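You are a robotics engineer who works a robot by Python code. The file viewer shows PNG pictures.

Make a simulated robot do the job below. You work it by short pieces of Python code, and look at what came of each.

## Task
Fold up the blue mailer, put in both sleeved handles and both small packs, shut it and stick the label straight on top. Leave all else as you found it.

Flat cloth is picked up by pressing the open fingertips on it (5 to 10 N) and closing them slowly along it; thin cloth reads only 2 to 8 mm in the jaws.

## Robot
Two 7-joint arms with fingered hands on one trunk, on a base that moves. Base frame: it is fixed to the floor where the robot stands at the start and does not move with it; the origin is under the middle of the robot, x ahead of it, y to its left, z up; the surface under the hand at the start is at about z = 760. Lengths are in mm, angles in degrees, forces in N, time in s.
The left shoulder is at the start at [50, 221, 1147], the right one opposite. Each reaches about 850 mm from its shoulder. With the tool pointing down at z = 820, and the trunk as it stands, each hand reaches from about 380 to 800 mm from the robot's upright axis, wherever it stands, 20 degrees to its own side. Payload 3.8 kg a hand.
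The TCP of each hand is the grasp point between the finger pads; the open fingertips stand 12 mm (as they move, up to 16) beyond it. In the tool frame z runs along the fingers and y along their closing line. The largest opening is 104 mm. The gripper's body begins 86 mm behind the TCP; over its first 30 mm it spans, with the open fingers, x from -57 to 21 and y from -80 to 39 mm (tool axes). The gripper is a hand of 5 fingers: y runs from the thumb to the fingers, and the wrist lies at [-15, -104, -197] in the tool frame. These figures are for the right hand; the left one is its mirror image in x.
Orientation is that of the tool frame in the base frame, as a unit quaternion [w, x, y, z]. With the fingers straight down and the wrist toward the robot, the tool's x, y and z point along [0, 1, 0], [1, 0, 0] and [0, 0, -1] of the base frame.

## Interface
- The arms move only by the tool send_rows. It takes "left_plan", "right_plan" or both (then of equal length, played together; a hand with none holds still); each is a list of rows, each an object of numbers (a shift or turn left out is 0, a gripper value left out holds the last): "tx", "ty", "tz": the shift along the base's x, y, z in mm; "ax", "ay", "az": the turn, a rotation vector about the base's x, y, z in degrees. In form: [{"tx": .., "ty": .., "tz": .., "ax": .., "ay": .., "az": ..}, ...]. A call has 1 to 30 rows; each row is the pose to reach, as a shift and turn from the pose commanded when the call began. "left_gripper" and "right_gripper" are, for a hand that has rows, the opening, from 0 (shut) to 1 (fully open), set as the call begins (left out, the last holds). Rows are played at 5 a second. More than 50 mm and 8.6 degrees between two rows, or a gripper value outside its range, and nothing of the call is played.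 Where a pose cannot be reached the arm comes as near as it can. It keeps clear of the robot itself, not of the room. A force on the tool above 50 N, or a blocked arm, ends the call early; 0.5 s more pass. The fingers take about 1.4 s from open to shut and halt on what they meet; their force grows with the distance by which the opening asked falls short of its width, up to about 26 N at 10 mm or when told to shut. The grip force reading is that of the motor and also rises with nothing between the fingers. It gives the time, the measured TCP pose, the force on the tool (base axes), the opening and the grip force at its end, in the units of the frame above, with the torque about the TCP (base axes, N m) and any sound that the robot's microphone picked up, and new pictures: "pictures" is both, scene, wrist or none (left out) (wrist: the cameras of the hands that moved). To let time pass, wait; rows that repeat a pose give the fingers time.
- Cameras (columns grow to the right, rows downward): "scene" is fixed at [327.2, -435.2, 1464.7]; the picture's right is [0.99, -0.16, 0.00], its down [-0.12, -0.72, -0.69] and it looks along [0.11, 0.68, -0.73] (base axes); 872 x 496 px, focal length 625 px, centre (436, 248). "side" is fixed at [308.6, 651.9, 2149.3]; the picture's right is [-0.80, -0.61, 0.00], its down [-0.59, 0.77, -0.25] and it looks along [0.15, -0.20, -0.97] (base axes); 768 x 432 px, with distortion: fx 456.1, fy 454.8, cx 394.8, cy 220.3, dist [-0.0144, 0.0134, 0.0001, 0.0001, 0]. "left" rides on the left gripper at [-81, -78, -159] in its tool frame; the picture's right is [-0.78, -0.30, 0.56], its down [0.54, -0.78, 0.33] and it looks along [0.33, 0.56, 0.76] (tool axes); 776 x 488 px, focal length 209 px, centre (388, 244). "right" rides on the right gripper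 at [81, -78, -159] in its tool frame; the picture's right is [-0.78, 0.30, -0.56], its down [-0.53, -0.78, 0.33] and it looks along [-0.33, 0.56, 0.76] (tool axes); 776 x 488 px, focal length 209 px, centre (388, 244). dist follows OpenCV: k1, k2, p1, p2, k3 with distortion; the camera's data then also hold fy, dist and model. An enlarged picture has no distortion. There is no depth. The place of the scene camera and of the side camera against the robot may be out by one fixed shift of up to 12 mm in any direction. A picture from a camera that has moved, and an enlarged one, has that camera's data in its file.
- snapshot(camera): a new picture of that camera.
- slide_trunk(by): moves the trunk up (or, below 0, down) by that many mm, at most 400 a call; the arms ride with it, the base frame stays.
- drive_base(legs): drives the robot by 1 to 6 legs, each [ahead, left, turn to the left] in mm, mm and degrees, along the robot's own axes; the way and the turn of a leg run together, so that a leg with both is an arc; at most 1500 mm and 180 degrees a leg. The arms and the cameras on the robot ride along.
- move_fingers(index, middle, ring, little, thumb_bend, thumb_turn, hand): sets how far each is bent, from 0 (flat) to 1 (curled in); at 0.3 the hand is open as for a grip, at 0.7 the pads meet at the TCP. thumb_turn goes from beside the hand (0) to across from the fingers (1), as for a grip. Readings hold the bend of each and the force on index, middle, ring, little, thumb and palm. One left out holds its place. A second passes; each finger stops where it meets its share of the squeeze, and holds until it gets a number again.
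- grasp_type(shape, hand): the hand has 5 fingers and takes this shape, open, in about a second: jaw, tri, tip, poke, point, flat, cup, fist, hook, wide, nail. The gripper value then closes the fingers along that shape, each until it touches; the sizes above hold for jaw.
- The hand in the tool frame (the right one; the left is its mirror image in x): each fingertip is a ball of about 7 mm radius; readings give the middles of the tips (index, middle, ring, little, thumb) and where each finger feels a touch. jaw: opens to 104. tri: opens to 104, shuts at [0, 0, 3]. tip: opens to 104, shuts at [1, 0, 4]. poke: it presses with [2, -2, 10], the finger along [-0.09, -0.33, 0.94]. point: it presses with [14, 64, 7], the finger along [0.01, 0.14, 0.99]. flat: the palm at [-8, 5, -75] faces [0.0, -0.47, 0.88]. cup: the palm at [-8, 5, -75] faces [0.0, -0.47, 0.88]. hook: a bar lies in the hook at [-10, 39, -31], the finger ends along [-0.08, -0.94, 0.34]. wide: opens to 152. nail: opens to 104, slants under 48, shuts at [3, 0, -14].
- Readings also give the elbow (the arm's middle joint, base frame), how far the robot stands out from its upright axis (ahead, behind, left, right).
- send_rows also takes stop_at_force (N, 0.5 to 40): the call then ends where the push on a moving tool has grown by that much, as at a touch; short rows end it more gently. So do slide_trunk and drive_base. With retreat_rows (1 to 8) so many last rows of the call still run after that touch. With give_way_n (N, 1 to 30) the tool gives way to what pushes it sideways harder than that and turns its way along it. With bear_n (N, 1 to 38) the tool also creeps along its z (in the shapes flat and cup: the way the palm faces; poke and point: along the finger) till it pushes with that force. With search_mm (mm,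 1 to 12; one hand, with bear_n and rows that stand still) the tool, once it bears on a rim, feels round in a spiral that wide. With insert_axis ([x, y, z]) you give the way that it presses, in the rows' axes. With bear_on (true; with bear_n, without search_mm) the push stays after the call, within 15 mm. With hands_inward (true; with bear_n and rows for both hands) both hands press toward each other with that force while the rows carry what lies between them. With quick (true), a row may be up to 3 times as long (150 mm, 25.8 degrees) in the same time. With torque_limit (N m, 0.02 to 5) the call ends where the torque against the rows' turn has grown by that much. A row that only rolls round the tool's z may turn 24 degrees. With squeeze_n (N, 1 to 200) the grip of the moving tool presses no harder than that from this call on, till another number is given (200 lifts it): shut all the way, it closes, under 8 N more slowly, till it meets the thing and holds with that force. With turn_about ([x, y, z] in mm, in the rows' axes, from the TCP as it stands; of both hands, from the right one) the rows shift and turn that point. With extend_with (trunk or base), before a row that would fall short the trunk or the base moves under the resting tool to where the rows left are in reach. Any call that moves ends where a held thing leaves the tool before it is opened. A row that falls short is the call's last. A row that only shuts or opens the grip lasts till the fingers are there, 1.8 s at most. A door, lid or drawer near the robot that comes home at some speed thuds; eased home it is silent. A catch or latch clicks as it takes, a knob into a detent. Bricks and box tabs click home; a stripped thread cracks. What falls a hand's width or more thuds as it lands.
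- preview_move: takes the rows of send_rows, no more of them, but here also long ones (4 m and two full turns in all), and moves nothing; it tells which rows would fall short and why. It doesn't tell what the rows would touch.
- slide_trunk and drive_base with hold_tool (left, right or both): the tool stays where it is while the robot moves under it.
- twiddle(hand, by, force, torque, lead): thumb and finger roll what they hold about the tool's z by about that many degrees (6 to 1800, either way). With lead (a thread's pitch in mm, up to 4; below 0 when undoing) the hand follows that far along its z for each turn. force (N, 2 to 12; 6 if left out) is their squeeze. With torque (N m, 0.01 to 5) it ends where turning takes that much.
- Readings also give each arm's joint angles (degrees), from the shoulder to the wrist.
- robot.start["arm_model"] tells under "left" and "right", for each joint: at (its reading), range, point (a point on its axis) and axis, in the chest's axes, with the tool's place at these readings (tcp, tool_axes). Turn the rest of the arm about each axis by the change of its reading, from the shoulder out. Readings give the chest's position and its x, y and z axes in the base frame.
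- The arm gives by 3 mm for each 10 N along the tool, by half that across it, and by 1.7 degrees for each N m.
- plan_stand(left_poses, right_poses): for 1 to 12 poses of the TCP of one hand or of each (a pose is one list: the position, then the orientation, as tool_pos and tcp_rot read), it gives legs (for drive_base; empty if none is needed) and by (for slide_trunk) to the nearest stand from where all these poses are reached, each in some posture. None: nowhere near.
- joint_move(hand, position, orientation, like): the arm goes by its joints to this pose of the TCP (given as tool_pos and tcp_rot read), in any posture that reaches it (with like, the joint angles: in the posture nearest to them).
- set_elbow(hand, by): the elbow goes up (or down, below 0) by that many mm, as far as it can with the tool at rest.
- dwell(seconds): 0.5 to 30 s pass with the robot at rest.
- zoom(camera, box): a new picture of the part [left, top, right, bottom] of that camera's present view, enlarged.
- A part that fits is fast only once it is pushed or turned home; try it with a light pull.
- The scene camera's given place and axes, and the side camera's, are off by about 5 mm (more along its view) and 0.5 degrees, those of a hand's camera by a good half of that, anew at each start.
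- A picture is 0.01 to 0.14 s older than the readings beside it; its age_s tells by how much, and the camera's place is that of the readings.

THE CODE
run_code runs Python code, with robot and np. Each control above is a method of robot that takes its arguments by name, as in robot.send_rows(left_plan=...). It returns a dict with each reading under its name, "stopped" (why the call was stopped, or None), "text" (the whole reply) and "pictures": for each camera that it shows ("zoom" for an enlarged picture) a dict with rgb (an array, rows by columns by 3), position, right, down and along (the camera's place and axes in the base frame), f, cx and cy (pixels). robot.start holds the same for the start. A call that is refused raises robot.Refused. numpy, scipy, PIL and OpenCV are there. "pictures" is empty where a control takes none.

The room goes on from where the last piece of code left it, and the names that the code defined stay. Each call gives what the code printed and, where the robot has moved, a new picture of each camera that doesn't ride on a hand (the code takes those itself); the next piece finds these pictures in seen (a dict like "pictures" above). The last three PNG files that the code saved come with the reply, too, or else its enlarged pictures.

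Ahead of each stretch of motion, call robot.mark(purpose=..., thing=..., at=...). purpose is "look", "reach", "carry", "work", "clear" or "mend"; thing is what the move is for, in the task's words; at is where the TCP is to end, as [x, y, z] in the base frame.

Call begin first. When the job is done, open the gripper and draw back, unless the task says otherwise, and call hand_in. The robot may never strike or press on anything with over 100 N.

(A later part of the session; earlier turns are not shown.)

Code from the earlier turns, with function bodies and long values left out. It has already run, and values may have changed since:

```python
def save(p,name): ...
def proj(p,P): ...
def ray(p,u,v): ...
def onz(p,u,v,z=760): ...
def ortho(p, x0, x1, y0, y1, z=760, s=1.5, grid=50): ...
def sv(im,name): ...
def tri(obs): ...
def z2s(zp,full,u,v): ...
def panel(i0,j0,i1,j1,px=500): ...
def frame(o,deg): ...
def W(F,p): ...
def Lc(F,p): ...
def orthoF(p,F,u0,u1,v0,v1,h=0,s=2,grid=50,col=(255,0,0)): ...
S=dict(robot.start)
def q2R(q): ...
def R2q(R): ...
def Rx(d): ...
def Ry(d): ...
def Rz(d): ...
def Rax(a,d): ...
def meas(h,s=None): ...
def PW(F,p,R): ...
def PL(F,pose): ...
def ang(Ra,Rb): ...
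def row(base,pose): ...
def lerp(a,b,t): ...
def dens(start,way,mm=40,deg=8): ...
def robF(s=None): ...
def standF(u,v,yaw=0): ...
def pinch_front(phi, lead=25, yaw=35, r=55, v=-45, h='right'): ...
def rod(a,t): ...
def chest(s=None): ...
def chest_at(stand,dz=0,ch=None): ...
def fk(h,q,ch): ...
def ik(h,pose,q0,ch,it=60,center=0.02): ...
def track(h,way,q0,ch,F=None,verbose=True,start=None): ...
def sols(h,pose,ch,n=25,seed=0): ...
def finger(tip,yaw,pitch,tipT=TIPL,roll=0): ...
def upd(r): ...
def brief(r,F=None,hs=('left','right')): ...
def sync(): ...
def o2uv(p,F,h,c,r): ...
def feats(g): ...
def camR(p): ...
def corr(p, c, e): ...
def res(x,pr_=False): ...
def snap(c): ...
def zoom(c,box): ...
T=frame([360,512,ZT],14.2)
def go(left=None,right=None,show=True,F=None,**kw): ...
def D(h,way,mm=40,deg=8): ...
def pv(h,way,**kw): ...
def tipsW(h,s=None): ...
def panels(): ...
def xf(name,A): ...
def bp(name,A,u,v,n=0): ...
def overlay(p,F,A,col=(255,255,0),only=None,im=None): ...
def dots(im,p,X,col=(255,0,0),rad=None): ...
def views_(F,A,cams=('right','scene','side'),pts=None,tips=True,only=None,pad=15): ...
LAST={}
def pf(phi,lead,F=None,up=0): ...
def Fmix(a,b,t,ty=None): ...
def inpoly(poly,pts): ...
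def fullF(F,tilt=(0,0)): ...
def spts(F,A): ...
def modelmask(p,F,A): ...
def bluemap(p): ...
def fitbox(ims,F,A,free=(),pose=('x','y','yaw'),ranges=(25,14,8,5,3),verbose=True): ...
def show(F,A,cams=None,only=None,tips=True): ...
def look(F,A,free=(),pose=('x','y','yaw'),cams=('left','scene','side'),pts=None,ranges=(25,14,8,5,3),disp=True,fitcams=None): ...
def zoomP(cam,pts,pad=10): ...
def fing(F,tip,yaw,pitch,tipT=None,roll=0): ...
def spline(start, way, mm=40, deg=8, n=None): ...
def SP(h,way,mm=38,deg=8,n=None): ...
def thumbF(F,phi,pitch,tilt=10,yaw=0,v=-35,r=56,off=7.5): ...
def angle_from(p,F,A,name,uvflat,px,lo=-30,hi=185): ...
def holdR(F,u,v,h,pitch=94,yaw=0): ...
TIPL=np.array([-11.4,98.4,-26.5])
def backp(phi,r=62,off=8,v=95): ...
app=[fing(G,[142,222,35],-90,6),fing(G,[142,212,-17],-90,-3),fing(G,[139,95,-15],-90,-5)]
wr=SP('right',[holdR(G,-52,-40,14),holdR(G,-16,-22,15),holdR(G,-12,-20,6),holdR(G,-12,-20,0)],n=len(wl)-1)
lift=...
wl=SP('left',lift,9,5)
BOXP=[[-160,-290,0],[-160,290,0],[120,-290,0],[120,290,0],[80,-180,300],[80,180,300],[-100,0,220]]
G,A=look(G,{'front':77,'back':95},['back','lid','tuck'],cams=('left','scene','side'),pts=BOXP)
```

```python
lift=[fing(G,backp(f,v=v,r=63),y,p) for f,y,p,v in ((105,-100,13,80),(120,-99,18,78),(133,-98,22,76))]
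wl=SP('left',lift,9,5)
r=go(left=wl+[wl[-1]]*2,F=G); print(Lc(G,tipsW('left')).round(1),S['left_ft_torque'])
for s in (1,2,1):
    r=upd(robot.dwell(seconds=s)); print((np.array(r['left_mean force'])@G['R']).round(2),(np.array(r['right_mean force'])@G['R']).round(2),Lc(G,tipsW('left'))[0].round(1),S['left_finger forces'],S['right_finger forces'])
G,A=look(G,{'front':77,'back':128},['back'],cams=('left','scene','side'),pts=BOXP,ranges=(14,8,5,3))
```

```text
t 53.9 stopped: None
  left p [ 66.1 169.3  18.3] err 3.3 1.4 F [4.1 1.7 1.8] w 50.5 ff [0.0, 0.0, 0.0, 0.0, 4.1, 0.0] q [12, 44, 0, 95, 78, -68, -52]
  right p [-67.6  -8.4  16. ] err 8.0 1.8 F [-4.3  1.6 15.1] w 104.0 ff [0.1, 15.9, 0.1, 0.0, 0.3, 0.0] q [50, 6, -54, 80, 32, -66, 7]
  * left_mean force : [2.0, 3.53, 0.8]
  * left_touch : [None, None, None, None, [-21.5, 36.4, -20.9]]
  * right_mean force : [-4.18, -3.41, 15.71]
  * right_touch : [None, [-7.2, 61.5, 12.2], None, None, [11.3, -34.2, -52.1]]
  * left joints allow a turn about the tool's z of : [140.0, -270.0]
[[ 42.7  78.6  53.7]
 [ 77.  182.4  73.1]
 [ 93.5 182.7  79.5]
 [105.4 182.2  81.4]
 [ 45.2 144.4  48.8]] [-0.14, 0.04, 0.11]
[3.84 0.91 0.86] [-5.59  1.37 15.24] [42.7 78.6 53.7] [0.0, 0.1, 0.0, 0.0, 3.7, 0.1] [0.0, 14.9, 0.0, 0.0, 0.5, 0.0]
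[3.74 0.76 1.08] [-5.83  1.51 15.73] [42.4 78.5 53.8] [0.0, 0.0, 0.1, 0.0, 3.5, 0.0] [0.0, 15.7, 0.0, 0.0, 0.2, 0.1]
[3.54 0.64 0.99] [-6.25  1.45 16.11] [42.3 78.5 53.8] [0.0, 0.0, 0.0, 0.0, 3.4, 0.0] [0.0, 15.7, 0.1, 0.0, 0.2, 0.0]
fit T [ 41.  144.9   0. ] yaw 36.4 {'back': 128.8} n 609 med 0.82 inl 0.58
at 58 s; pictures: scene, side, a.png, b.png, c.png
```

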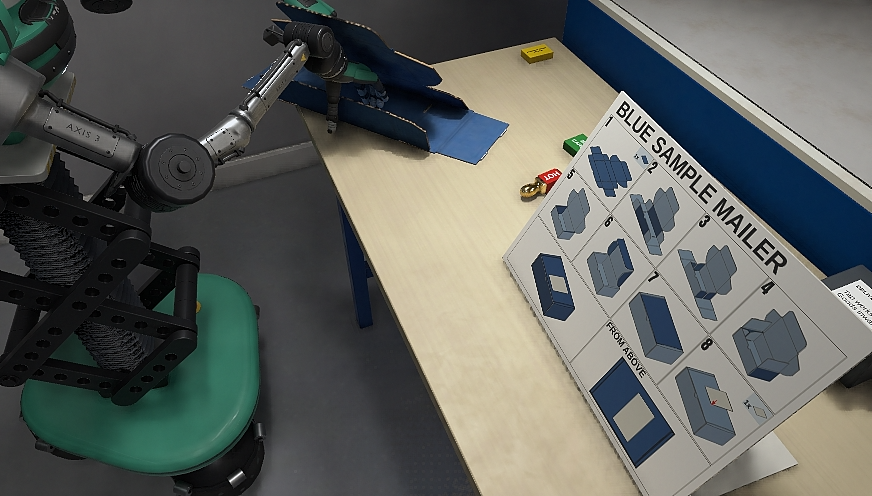

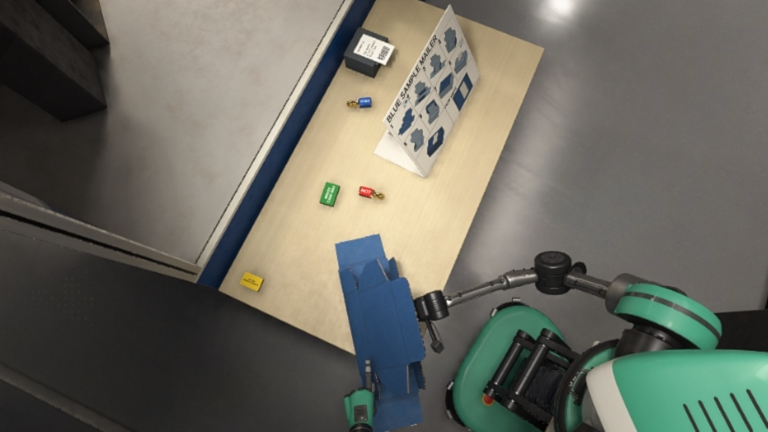

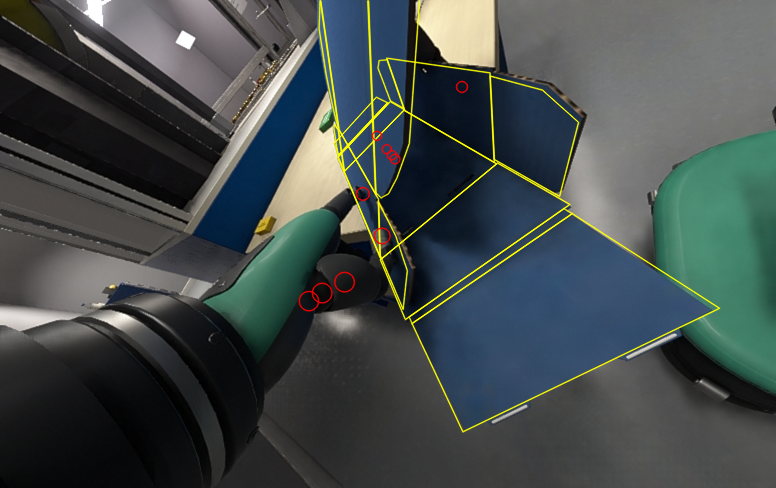

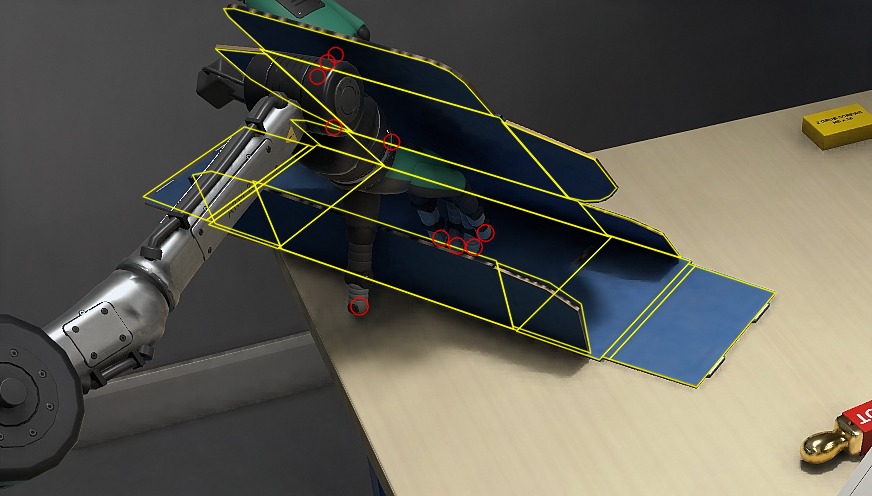

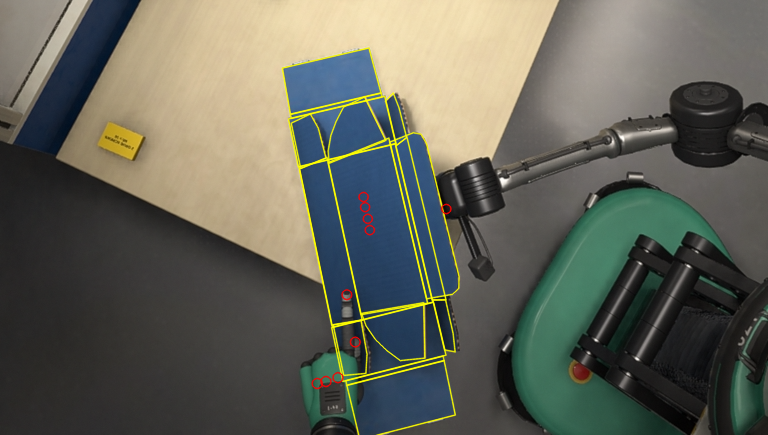

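```python
wl=SP('left',[fing(G,backp(140,v=76,r=64),-106,24)],4,3)
r=go(left=wl+[wl[-1]]*2,F=G); print(Lc(G,tipsW('left')).round(1))
for s in (1,3,3):
    r=upd(robot.dwell(seconds=s)); print((np.array(r['left_mean force'])@G['R']).round(2),(np.array(r['right_mean force'])@G['R']).round(2),Lc(G,tipsW('left'))[0].round(1),S['left_finger forces'],S['right_finger forces'])
G,A=look(G,{'front':77,'back':133},['back','lid'],cams=('left','scene','side'),pts=BOXP,ranges=(8,5,3))
```

```text
t 59.4 stopped: None
  left p [ 72.3 165.4  18.2] err 3.9 1.4 F [ 4.7 -1.3  1.2] w 50.5 ff [4.3, 0.1, 0.1, 0.0, 0.1, 0.0] q [20, 45, -5, 88, 81, -74, -59]
  right p [-68.   -7.1  15.4] err 7.5 1.6 F [-6.3  1.5 16.1] w 104.0 ff [0.1, 15.6, 0.1, 0.1, 0.0, 0.0] q [49, 6, -54, 80, 32, -67, 7]
  * left_mean force : [2.43, 2.61, 1.32]
  * left_touch : [[-17.4, 97.1, -21.8], None, None, None, None]
  * right_mean force : [-5.11, -3.42, 15.41]
  * right_touch : [None, [-10.2, 61.6, 12.1], None, None, None]
  * left joints allow a turn about the tool's z of : [130.0, -270.0]
[[ 35.5  78.8  51. ]
 [ 84.6 174.7  73.5]
 [100.9 172.5  79.8]
 [112.6 170.4  81.8]
 [ 48.  142.9  48.1]]
[2.28 0.17 1.62] [-6.06  1.57 15.01] [36.  78.  52.5] [3.7, 0.1, 0.0, 0.1, 0.0, 0.0] [0.1, 13.7, 0.0, 0.1, 0.0, 0.0]
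[ 2.29 -0.23  1.43] [-4.91  1.77 14.58] [35.3 77.  52.8] [3.7, 0.0, 0.0, 0.0, 0.0, 0.0] [0.0, 14.8, 0.0, 0.0, 0.1, 0.0]
[ 2.09 -0.6   2.09] [-4.59  1.6  14.61] [33.5 77.9 54.2] [3.6, 0.0, 0.1, 0.1, 0.1, 0.0] [0.0, 14.3, 0.1, 0.1, 0.0, 0.0]
fit T [ 41.2 145.1   0. ] yaw 36.5 {'back': 134.7, 'lid': -3.5} n 597 med 0.73 inl 0.58
at 66 s; pictures: scene, side, a.png, b.png, c.png
```

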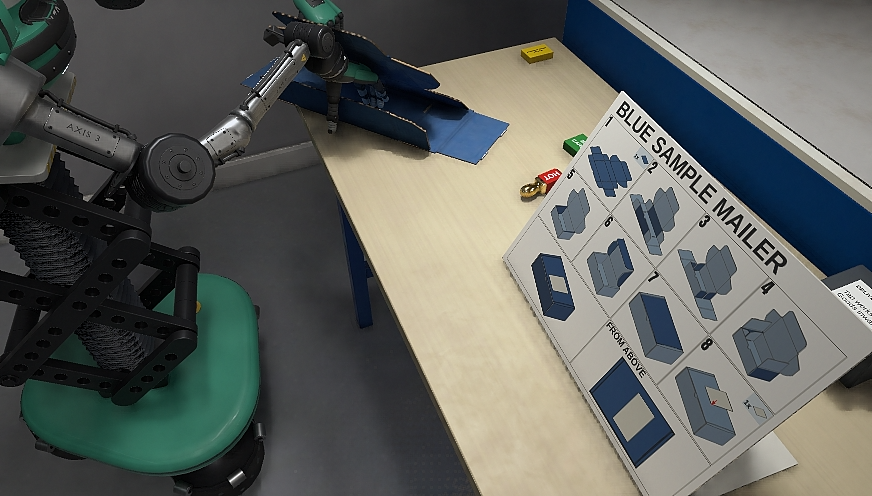

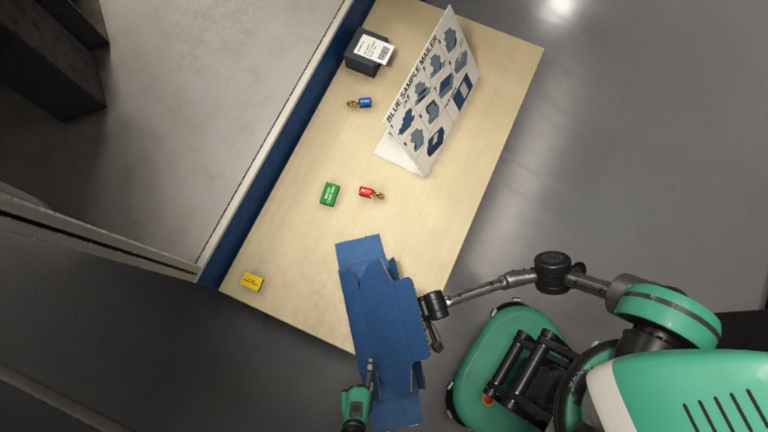

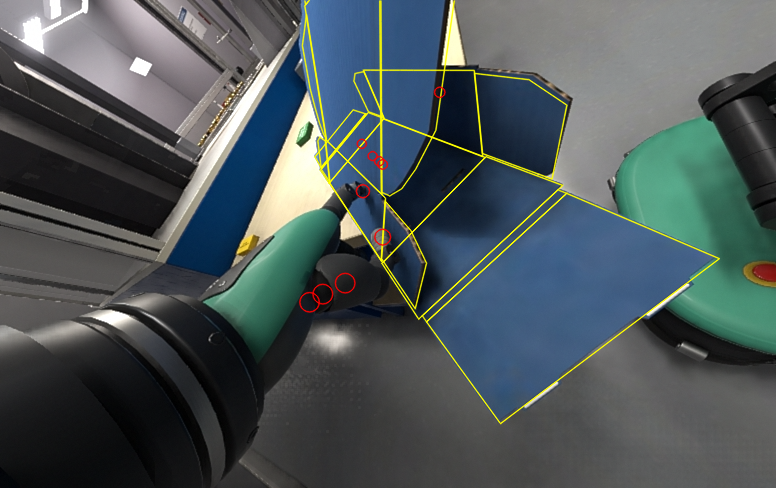

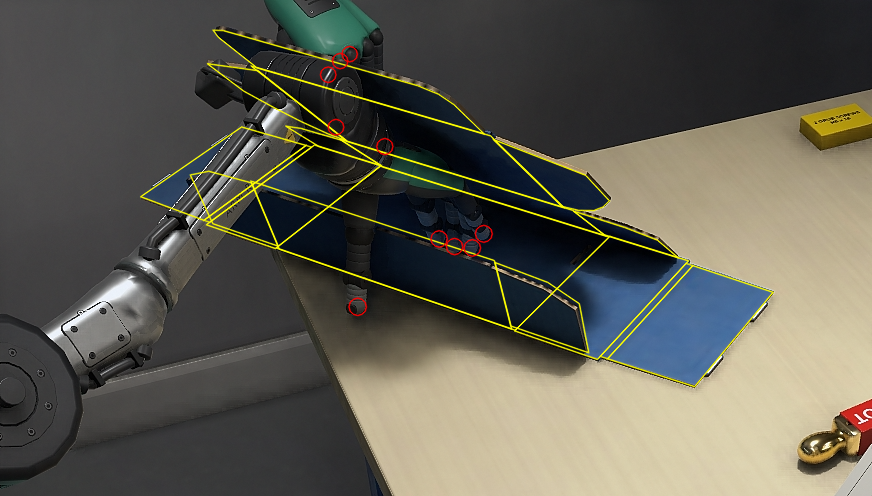

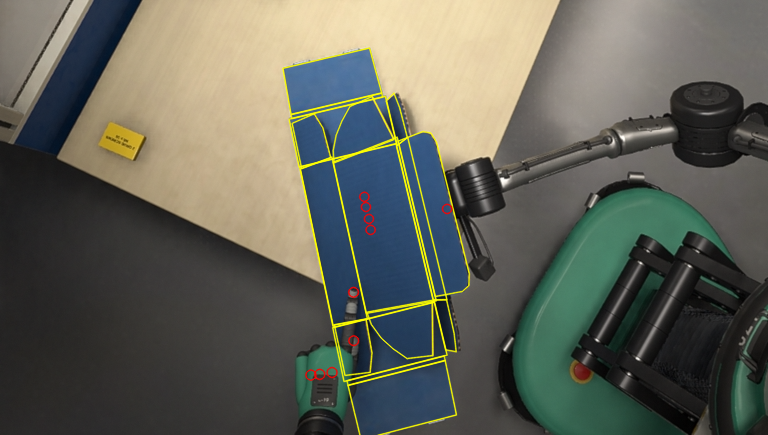

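```python
way=[fing(G,backp(f,v=v,r=r_,off=o),y,p) for f,y,p,v,r_,o in ((115,-103,18,84,62,8),(90,-100,12,100,60,8),(70,-97,8,130,56,10),(60,-95,8,168,52,14))]
wl=SP('left',way,16,5)
robot.mark(purpose='reach',thing='back left ear of the blue mailer',at=wl[-1][0].round().tolist())
r=go(left=wl+[wl[-1]]*3,F=G); print(Lc(G,tipsW('left')).round(1))
BOXP=[[-160,-290,0],[-160,290,0],[120,-290,0],[120,290,0],[200,-180,280],[200,180,280],[-100,0,120]]
G,A=look(G,{'front':77,'back':68,'lid':-3},['back','lid'],cams=('left','scene','side'),pts=BOXP,ranges=(30,20,14,8,5,3))
```

```text
t 69.3 stopped: None
  left p [133.3 249.4 -17.6] err 2.0 0.9 F [0.3 0.6 0.4] w 51.2 ff [0.0, 0.1, 0.0, 0.0, 0.1, 0.0] q [9, 41, 14, 72, 97, -71, -82]
  right p [-68.1  -7.1  15.2] err 7.3 1.6 F [-5.   1.6 14.2] w 104.1 ff [0.1, 14.5, 0.0, 0.0, 0.1, 0.1] q [50, 6, -54, 79, 32, -67, 7]
  * left_mean force : [-0.28, -0.01, 0.01]
  * right_mean force : [-4.16, -2.36, 14.12]
  * right_touch : [None, [-9.8, 62.2, 10.9], None, None, None]
  * left joints allow a turn about the tool's z of : [100.0, -280.0]
[[114.  169.6  39.3]
 [144.6 275.4  32.3]
 [161.2 277.8  37.9]
 [173.2 278.2  39.6]
 [113.9 232.3  18.7]]
fit T [ 40.9 145.5   0. ] yaw 36.6 {'back': 71.5, 'lid': -1.7} n 638 med 0.77 inl 0.59
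at 69 s; pictures: scene, side, a.png, b.png, c.png
```

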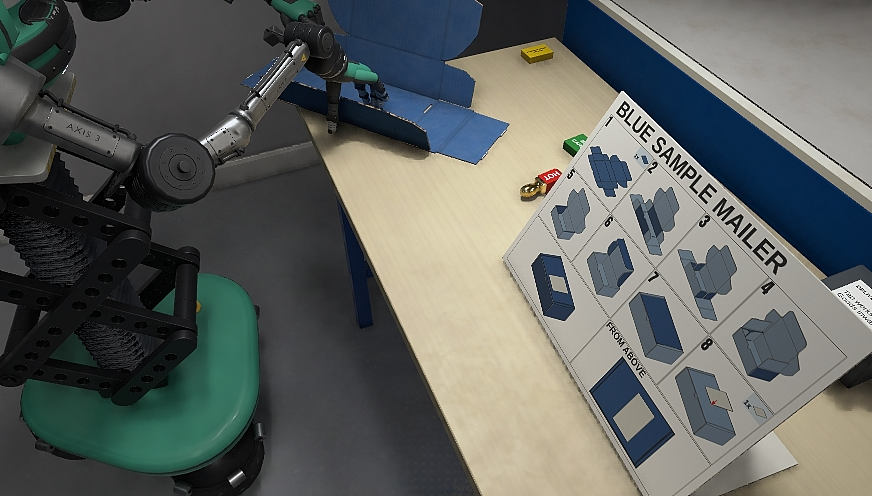

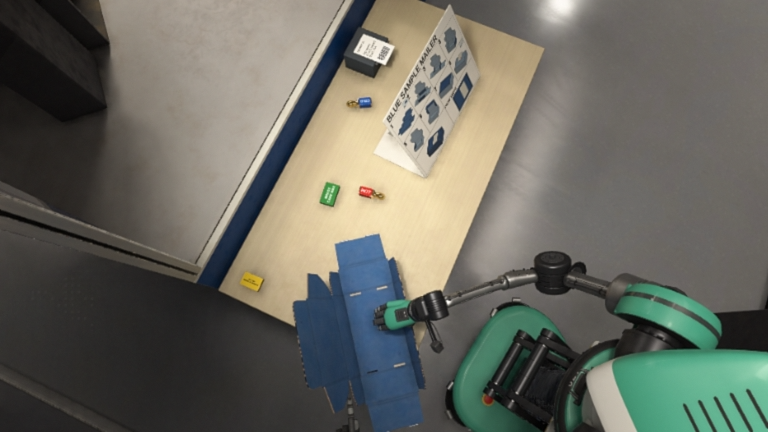

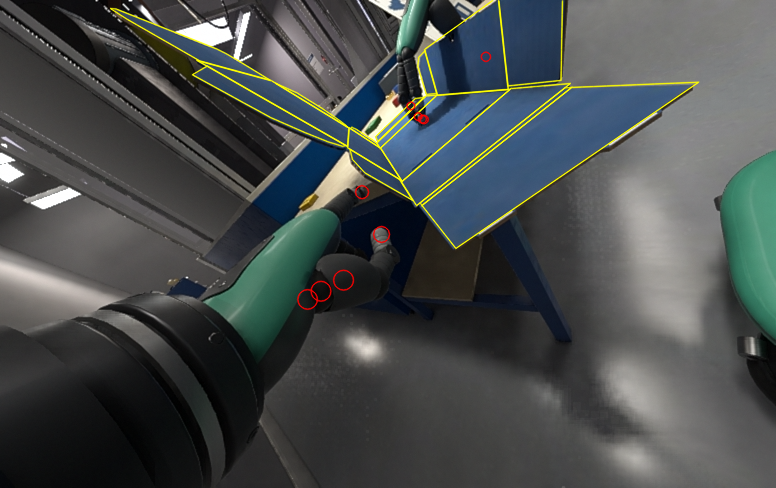

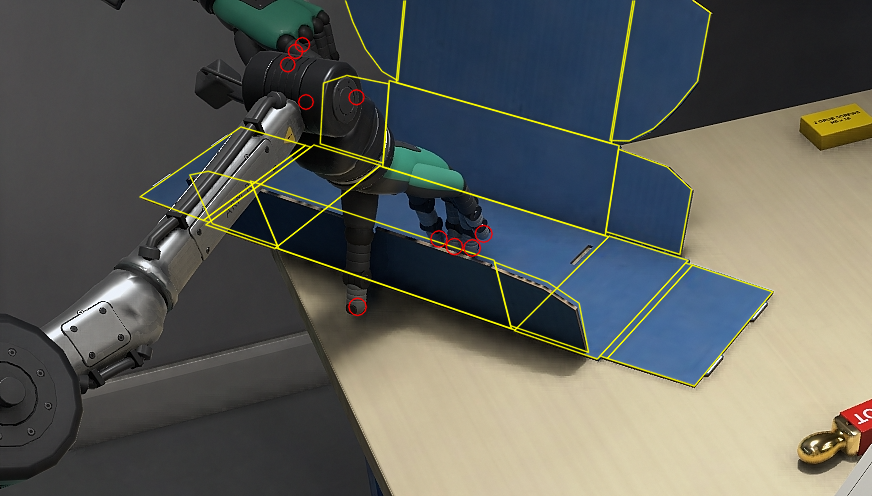

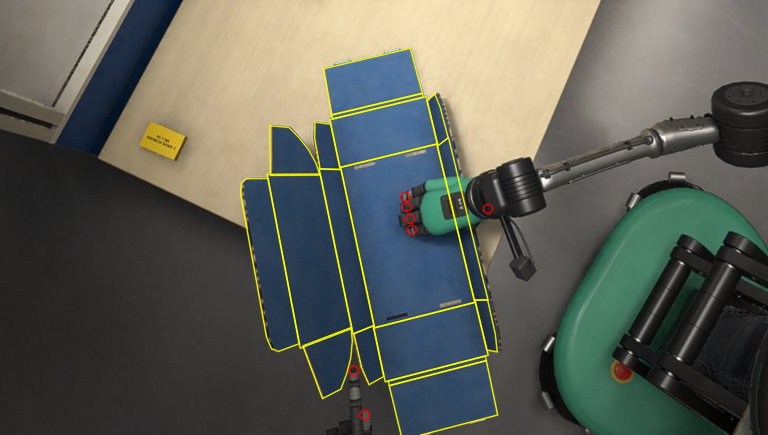

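```python
def earp(n,w,e,rr=44,L=54,off=8):
    t=1 if n[1]=='B' else -1; s=1 if n[2]=='L' else -1
    return bp(n,{('back' if t>0 else 'front'):w,n:e},t*(76.5+rr),s*(117.6+L),-off)
way=[fing(G,earp('eBL',w,e),y,p) for w,e,y,p in ((72,0,-95,10),(80,20,-95,13),(82,45,-93,16),(80,70,-90,18),(76,95,-88,18),(73,118,-86,18),(70,138,-85,18))]
for w_ in way: print(Lc(G,w_[0]+w_[1]@TIPL).round())
wl=SP('left',way,13,5); pv('left',wl)
robot.mark(purpose='work',thing='back left ear of the blue mailer',at=wl[-1][0].round().tolist())
r=go(left=wl+[wl[-1]]*2,F=G); print(Lc(G,tipsW('left')).round(1))
LP=[[-100,20,0],[-100,290,0],[120,20,0],[120,290,0],[120,20,110],[120,200,110],[-100,20,100]]
G,A=look(G,{'front':77,'back':68,'lid':-2,'eBL':135},['back'],cams=('left','right','side'),pts=BOXP,ranges=(14,8,5,3))
```

```text
[ 98. 172.  40.]
[ 73. 171.  46.]
[ 50. 161.  49.]
[ 37. 144.  53.]
[ 34. 121.  57.]
[40. 99. 58.]
[52. 83. 57.]
every row is in reach
t 72.8 stopped: None
  left p [ 56.9 175.9  16.7] err 3.5 1.0 F [0.4 0.7 1.3] w 44.9 ff [0.5, 0.0, 0.0, 0.0, 0.0, 0.0] q [0, 43, 6, 104, 73, -57, -40]
  right p [-68.1  -7.6  15. ] err 7.1 1.6 F [-3.6  1.1 14.5] w 104.0 ff [0.0, 14.1, 0.0, 0.1, 0.0, 0.0] q [50, 6, -54, 80, 32, -67, 8]
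  * left_mean force : [-0.41, 0.13, 0.26]
  * left_touch : [[-12.3, 98.6, -16.2], None, None, None, None]
  * right_mean force : [-3.31, -1.82, 14.26]
  * right_touch : [None, [-9.9, 61.7, 11.4], None, None, None]
  * left joints allow a turn about the tool's z of : [160.0, -200.0]
[[ 49.9  90.1  51.4]
 [ 64.3 194.5  70.5]
 [ 80.2 198.8  76.7]
 [ 92.  201.   78.6]
 [ 41.4 149.6  49.2]]
fit T [ 40.  145.1   0. ] yaw 36.4 {'back': 57.8} n 550 med 1.25 inl 0.47
at 73 s; pictures: scene, side, a.png, b.png, c.png
```

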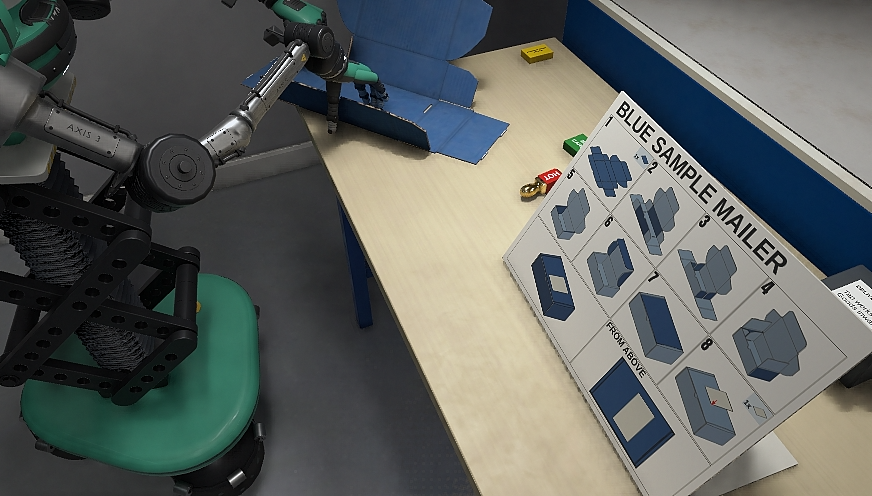

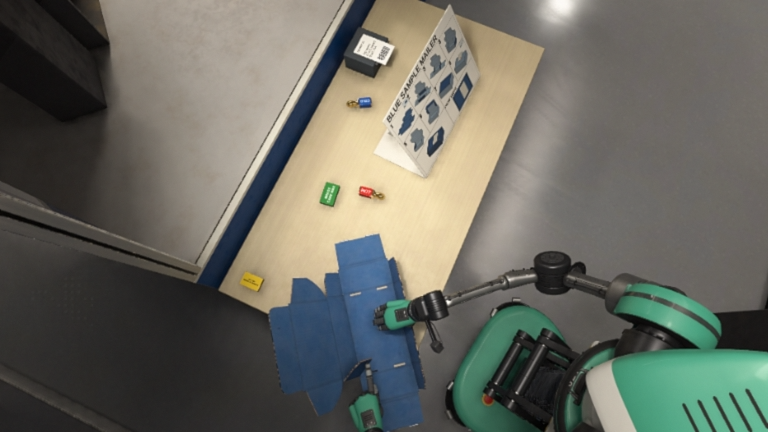

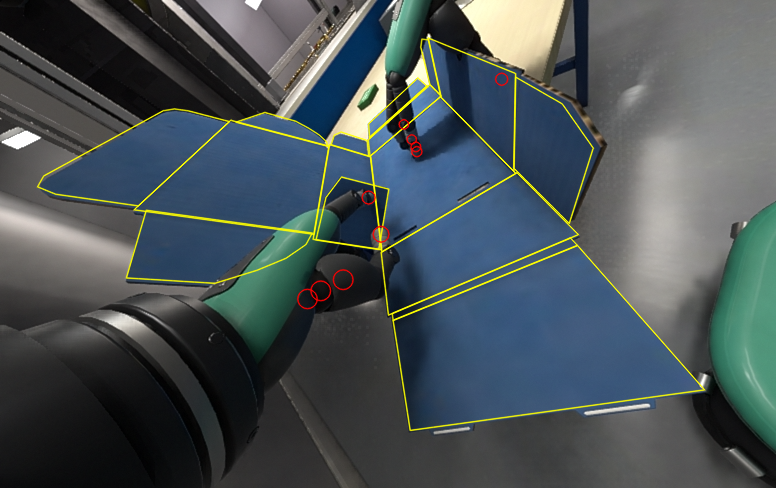

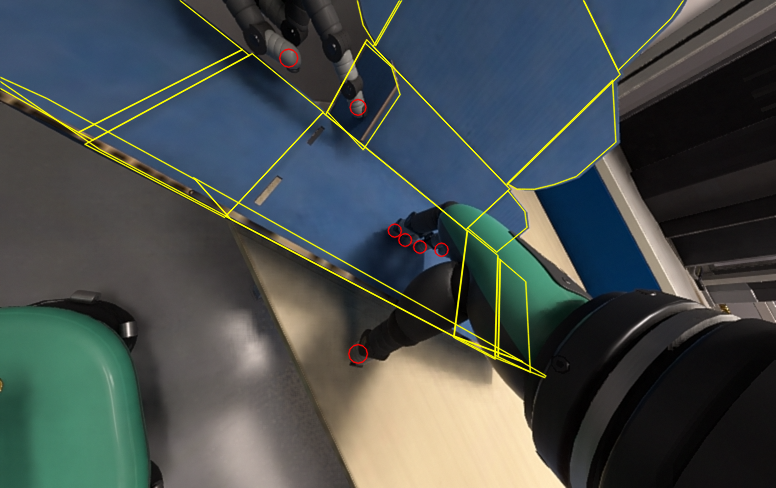

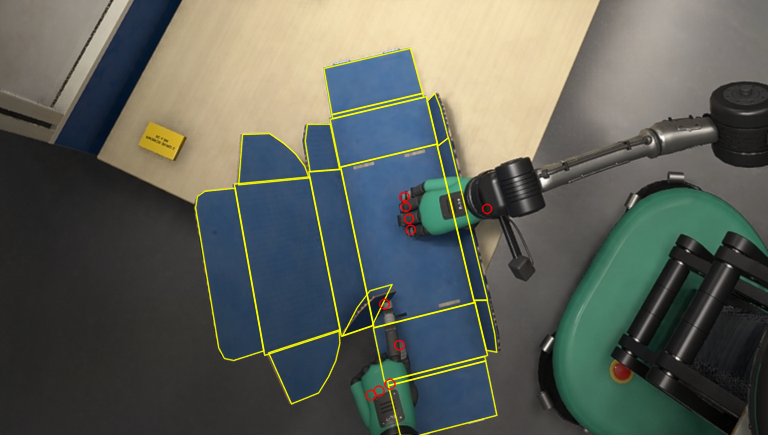

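```python
way=[fing(G,[57,72,60],-85,18),fing(G,[61,65,61],-85,18)]
r=go(left=way+[way[-1]]*2,F=G); print(Lc(G,tipsW('left'))[0].round(1),S['left_fingertips'][0])
G,A=look(G,{'front':77,'back':56,'lid':-3,'eBL':135},['back'],cams=('left','right','side'),pts=BOXP,ranges=(14,8,5,3))
```

```text
t 74.2 stopped: None
  left p [ 64.4 157.2  18.7] err 1.2 1.0 F [0.9 0.3 0. ] w 47.9 ff [0.5, 0.1, 0.0, 0.0, 0.0, 0.0] q [5, 43, 3, 101, 71, -58, -39]
  right p [-66.8  -8.   15.2] err 7.3 1.5 F [-3.7  1.7 14.5] w 104.1 ff [0.1, 14.2, 0.1, 0.0, 0.2, 0.1] q [50, 6, -54, 80, 32, -67, 8]
  * left_mean force : [-0.46, -0.03, 0.28]
  * left_touch : [[-14.2, 100.9, -19.6], None, None, None, None]
  * right_mean force : [-2.82, -1.8, 13.97]
  * right_touch : [None, [-9.8, 62.6, 10.8], None, None, None]
  * left joints allow a turn about the tool's z of : [150.0, -260.0]
[55.5 69.  58.4] [-17.2, 92.9, -22.5]
fit T [ 40.4 145.4   0. ] yaw 36.4 {'back': 55.5} n 538 med 1.28 inl 0.48
at 74 s; pictures: scene, side, a.png, b.png, c.png
```

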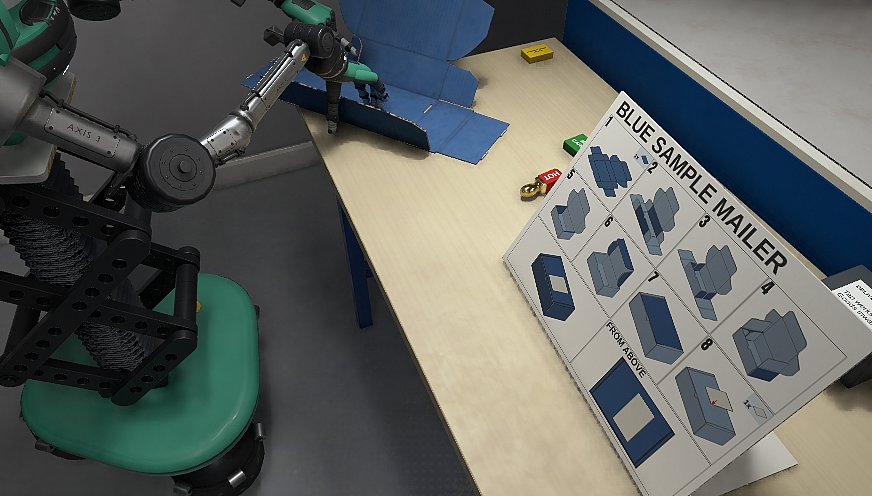

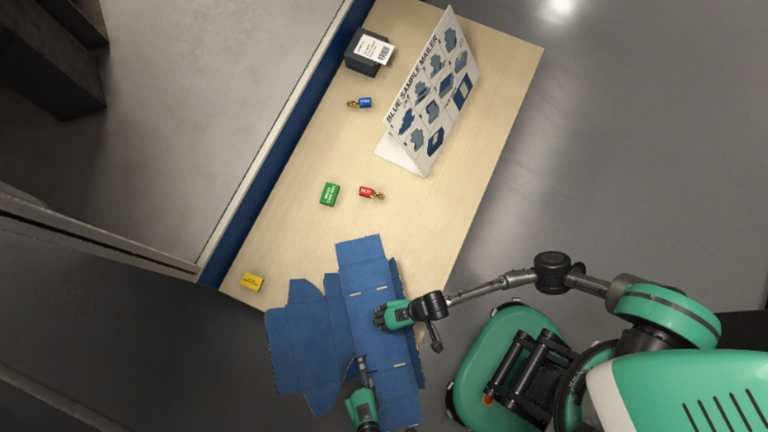

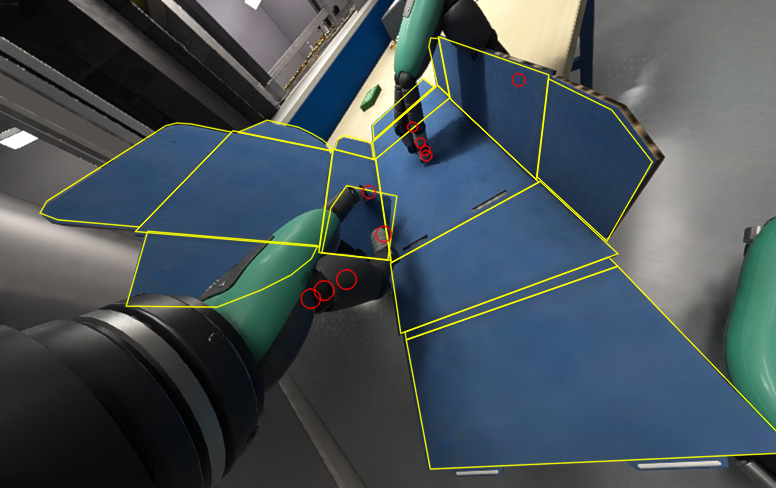

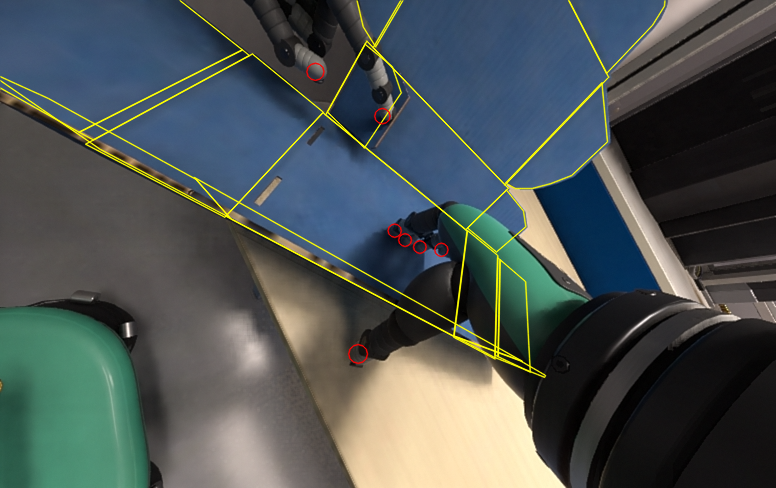

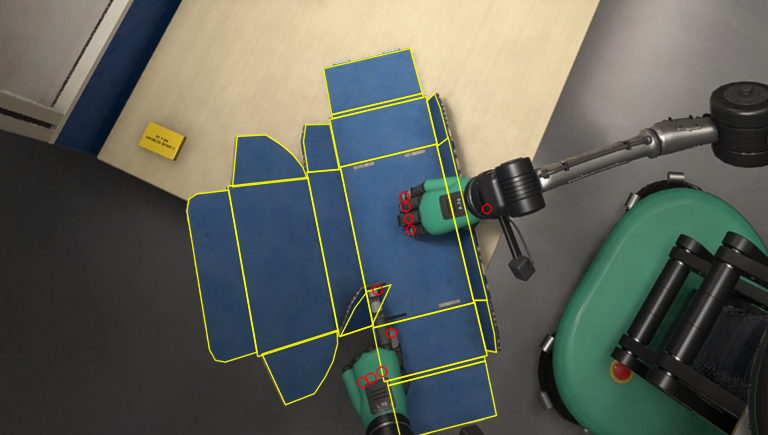

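```python
way=[fing(G,[40,100,58],-87,18),fing(G,[15,160,56],-88,16),fing(G,[-55,207,52],-88,14),fing(G,[-100,205,46],-86,12),fing(G,earp('eFL',77,0,off=14),-84,12)]
wl=SP('left',way,30,5); pv('left',wl)
robot.mark(purpose='reach',thing='front left ear of the blue mailer',at=wl[-1][0].round().tolist())
r=go(left=wl,F=G); print(Lc(G,tipsW('left'))[0].round(1),S['left_fingertips'][0])
G,A=look(G,{'front':77,'back':71,'lid':-2,'eBL':80},['back'],cams=('left','right','side'),pts=BOXP,ranges=(14,8,5,3))
```

```text
every row is in reach
t 76.7 stopped: None
  left p [-93.3 257.7 -11.6] err 4.9 1.1 F [0.  0.3 0.2] w 52.2 ff [0.1, 0.0, 0.0, 0.0, 0.0, 0.0] q [-39, 23, 23, 130, 74, -49, -56]
  right p [-67.2  -8.   15.3] err 7.4 1.7 F [-2.4  1.5 14.2] w 104.1 ff [0.0, 14.1, 0.0, 0.1, 0.1, 0.0] q [50, 6, -54, 80, 32, -67, 8]
  * right_touch : [None, [-9.3, 61.7, 12.3], None, None, None]
  * left joints allow a turn about the tool's z of : [190.0, -50.0]
[-96.3 170.8  41.2] [-12.4, 97.8, -25.2]
fit T [ 43.5 147.4   0. ] yaw 37.2 {'back': 70.3} n 270 med 0.95 inl 0.6
at 77 s; pictures: scene, side, a.png, b.png, c.png
```

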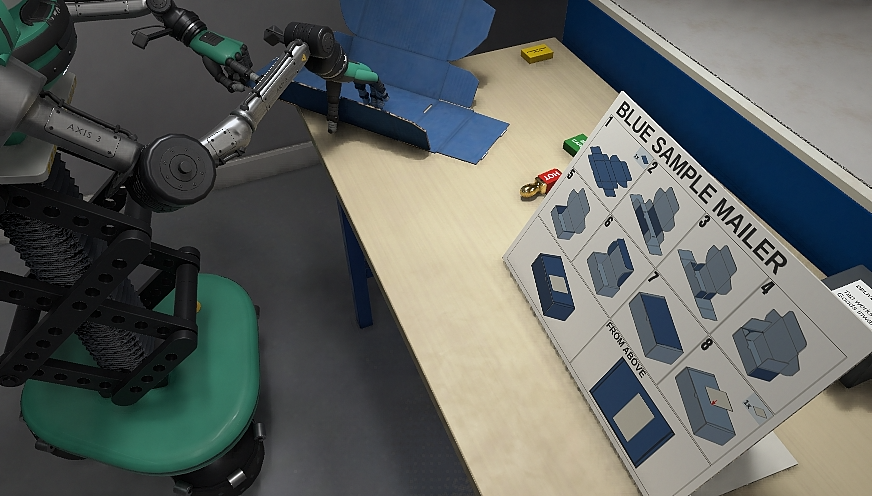

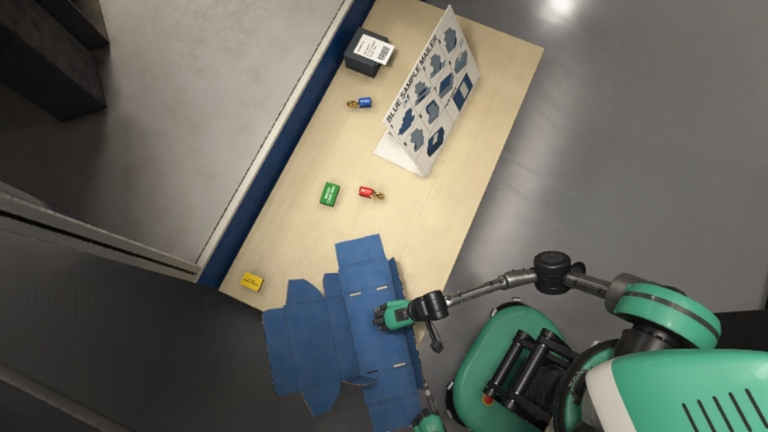

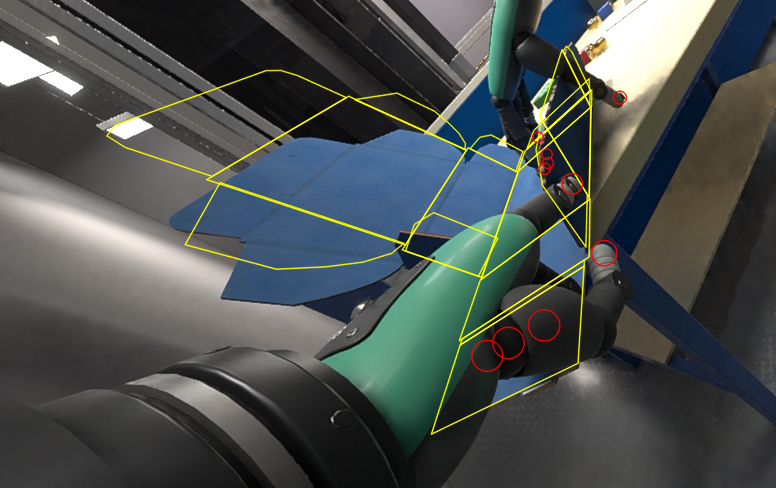

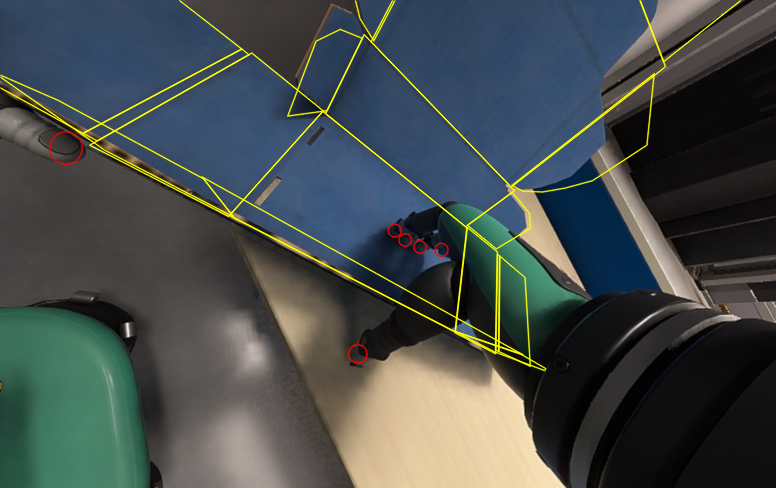

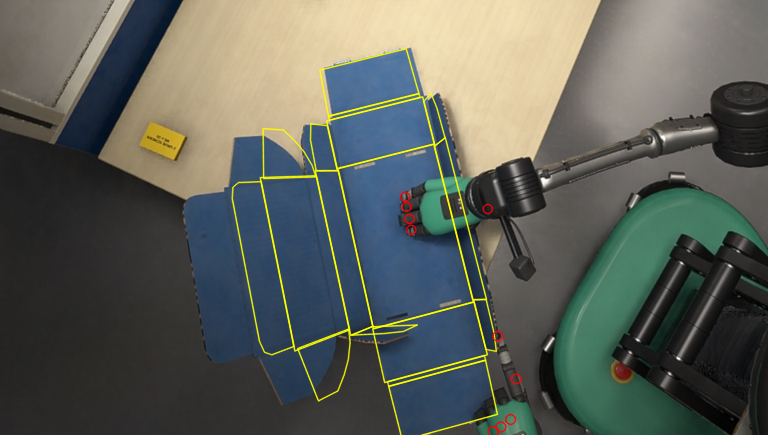

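```python
G=frame(W(T,[40.4,145.4,0]),T['deg']+36.4)
G,A=fitbox([LAST[c] for c in ('left','right','side')],G,{'front':77,'back':55,'lid':-3,'eBL':72},['back','lid','tuck'],ranges=(10,6,4,3))
print(angle_from(LAST['right'],G,A,'eBL',(135.5,189.5),(331,4),0),angle_from(LAST['left'],G,A,'eBL',(135.5,189.5),(448,236),0))
LAST['side']=zoomP('side',W(G,LP),5)
show(G,A,('left','right','side'))
```

```text
fit T [ 43.9 147.    0. ] yaw 36.8 {'back': 55.9, 'lid': -5.1, 'tuck': 2.7} n 475 med 1.16 inl 0.5
[7.0, 73.5] [8.1, 184.5]
at 77 s; pictures: a.png, b.png, c.png
```

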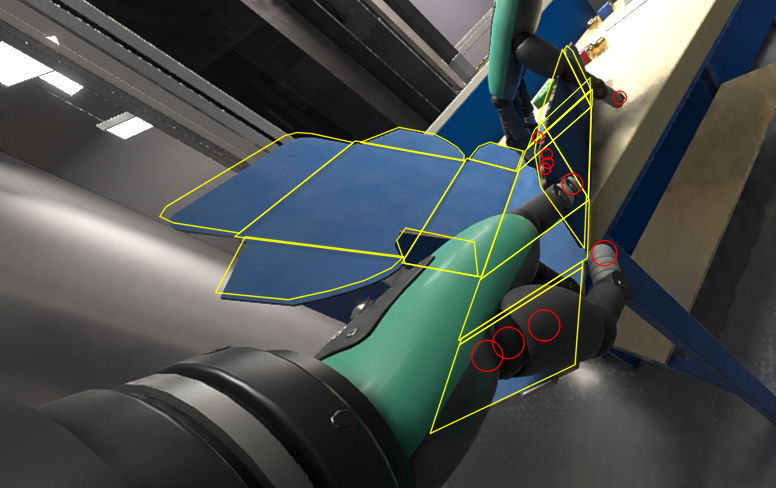

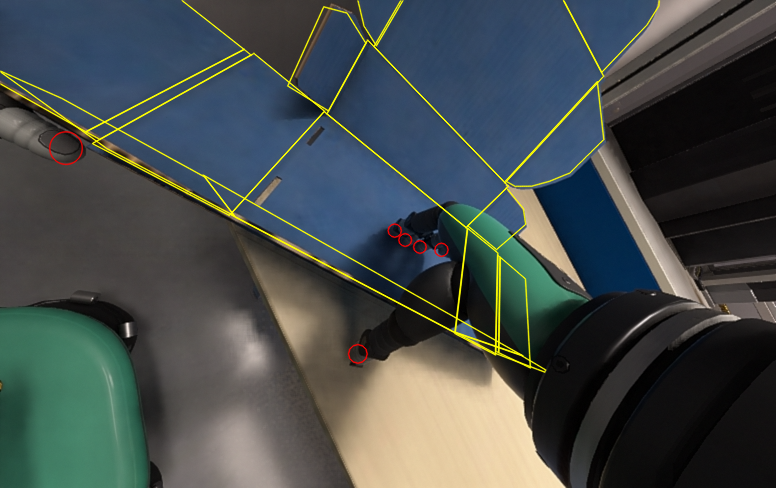

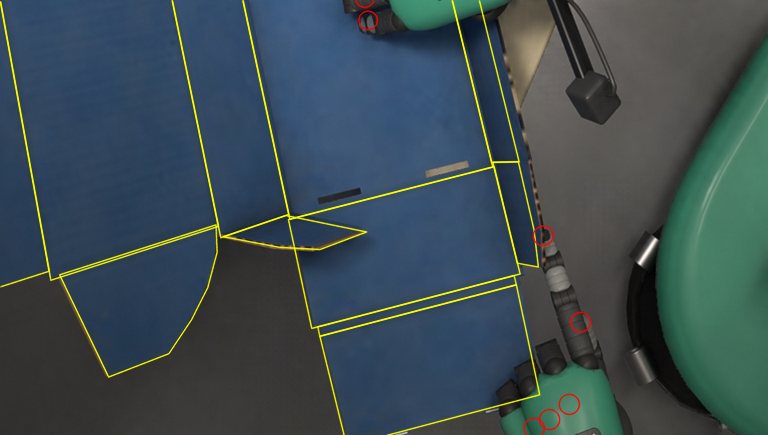

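```python
G=frame(W(T,[40.4,145.4,0]),T['deg']+36.4)
way=[fing(G,earp('eFL',w,e,L=52),y,p) for w,e,y,p in ((80,5,-84,12),(86,25,-85,14),(86,50,-87,16),(82,75,-89,18),(78,98,-90,18),(77,118,-90,18))]
wl=SP('left',way,13,5)
robot.mark(purpose='work',thing='front left ear of the blue mailer',at=wl[-1][0].round().tolist())
r=go(left=wl+[wl[-1]],F=G); print(Lc(G,tipsW('left'))[0].round(1),S['left_fingertips'][0])
z1=zoomP('side',W(G,LP),5); sv(overlay(z1,G,{'front':77,'back':55,'lid':-4,'eBL':72,'eFL':115}),'c.png')
wl=SP('left',[fing(G,[-36,125,56],-90,18),fing(G,[-42,165,56],-90,16)],20,5)
robot.mark(purpose='clear',thing='front left ear of the blue mailer',at=wl[-1][0].round().tolist())
r=go(left=wl+[wl[-1]],F=G)
A={'front':77,'back':55,'lid':-4,'eBL':72,'eFL':72}
LAST['side']=zoomP('side',W(G,LP),5); LAST['left']=zoomP('left',W(G,LP),5); show(G,A,('left','side'))
```

```text
t 79.4 stopped: None
  left p [-25.3 192.8  10.8] err 1.7 0.8 F [ 1.2  0.7 -0.7] w 53.1 ff [0.9, 0.0, 0.0, 0.0, 0.0, 0.0] q [-14, 39, 11, 118, 70, -58, -40]
  right p [-67.1  -7.9  15.4] err 7.5 1.6 F [-3.4  1.2 14.8] w 104.1 ff [0.0, 14.3, 0.0, 0.0, 0.5, 0.0] q [50, 6, -54, 80, 32, -67, 8]
  * left_touch : [[-19.6, 106.4, -27.4], None, None, None, None]
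  * right_touch : [None, [-9.4, 61.6, 12.4], None, None, [4.5, -34.5, -47.0]]
  * left joints allow a turn about the tool's z of : [170.0, -90.0]
[-39.4 100.   56.3] [-14.5, 99.6, -27.4]
t 80.9 stopped: None
  left p [-28.3 254.2  10. ] err 2.8 0.9 F [ 0.9 -0.2  0.2] w 51.3 ff [0.0, 0.0, 0.0, 0.0, 0.0, 0.1] q [-27, 36, 24, 121, 80, -58, -52]
  right p [-67.3  -8.3  15.2] err 7.3 1.6 F [-2.4  0.2 14.3] w 104.1 ff [0.0, 14.0, 0.0, 0.0, 0.5, 0.0] q [50, 6, -54, 80, 32, -67, 8]
  * right_touch : [None, [-9.9, 62.1, 11.6], None, None, [4.2, -33.0, -45.9]]
  * left joints allow a turn about the tool's z of : [170.0, -80.0]
at 81 s; pictures: scene, side, c.png, a.png, b.png
```

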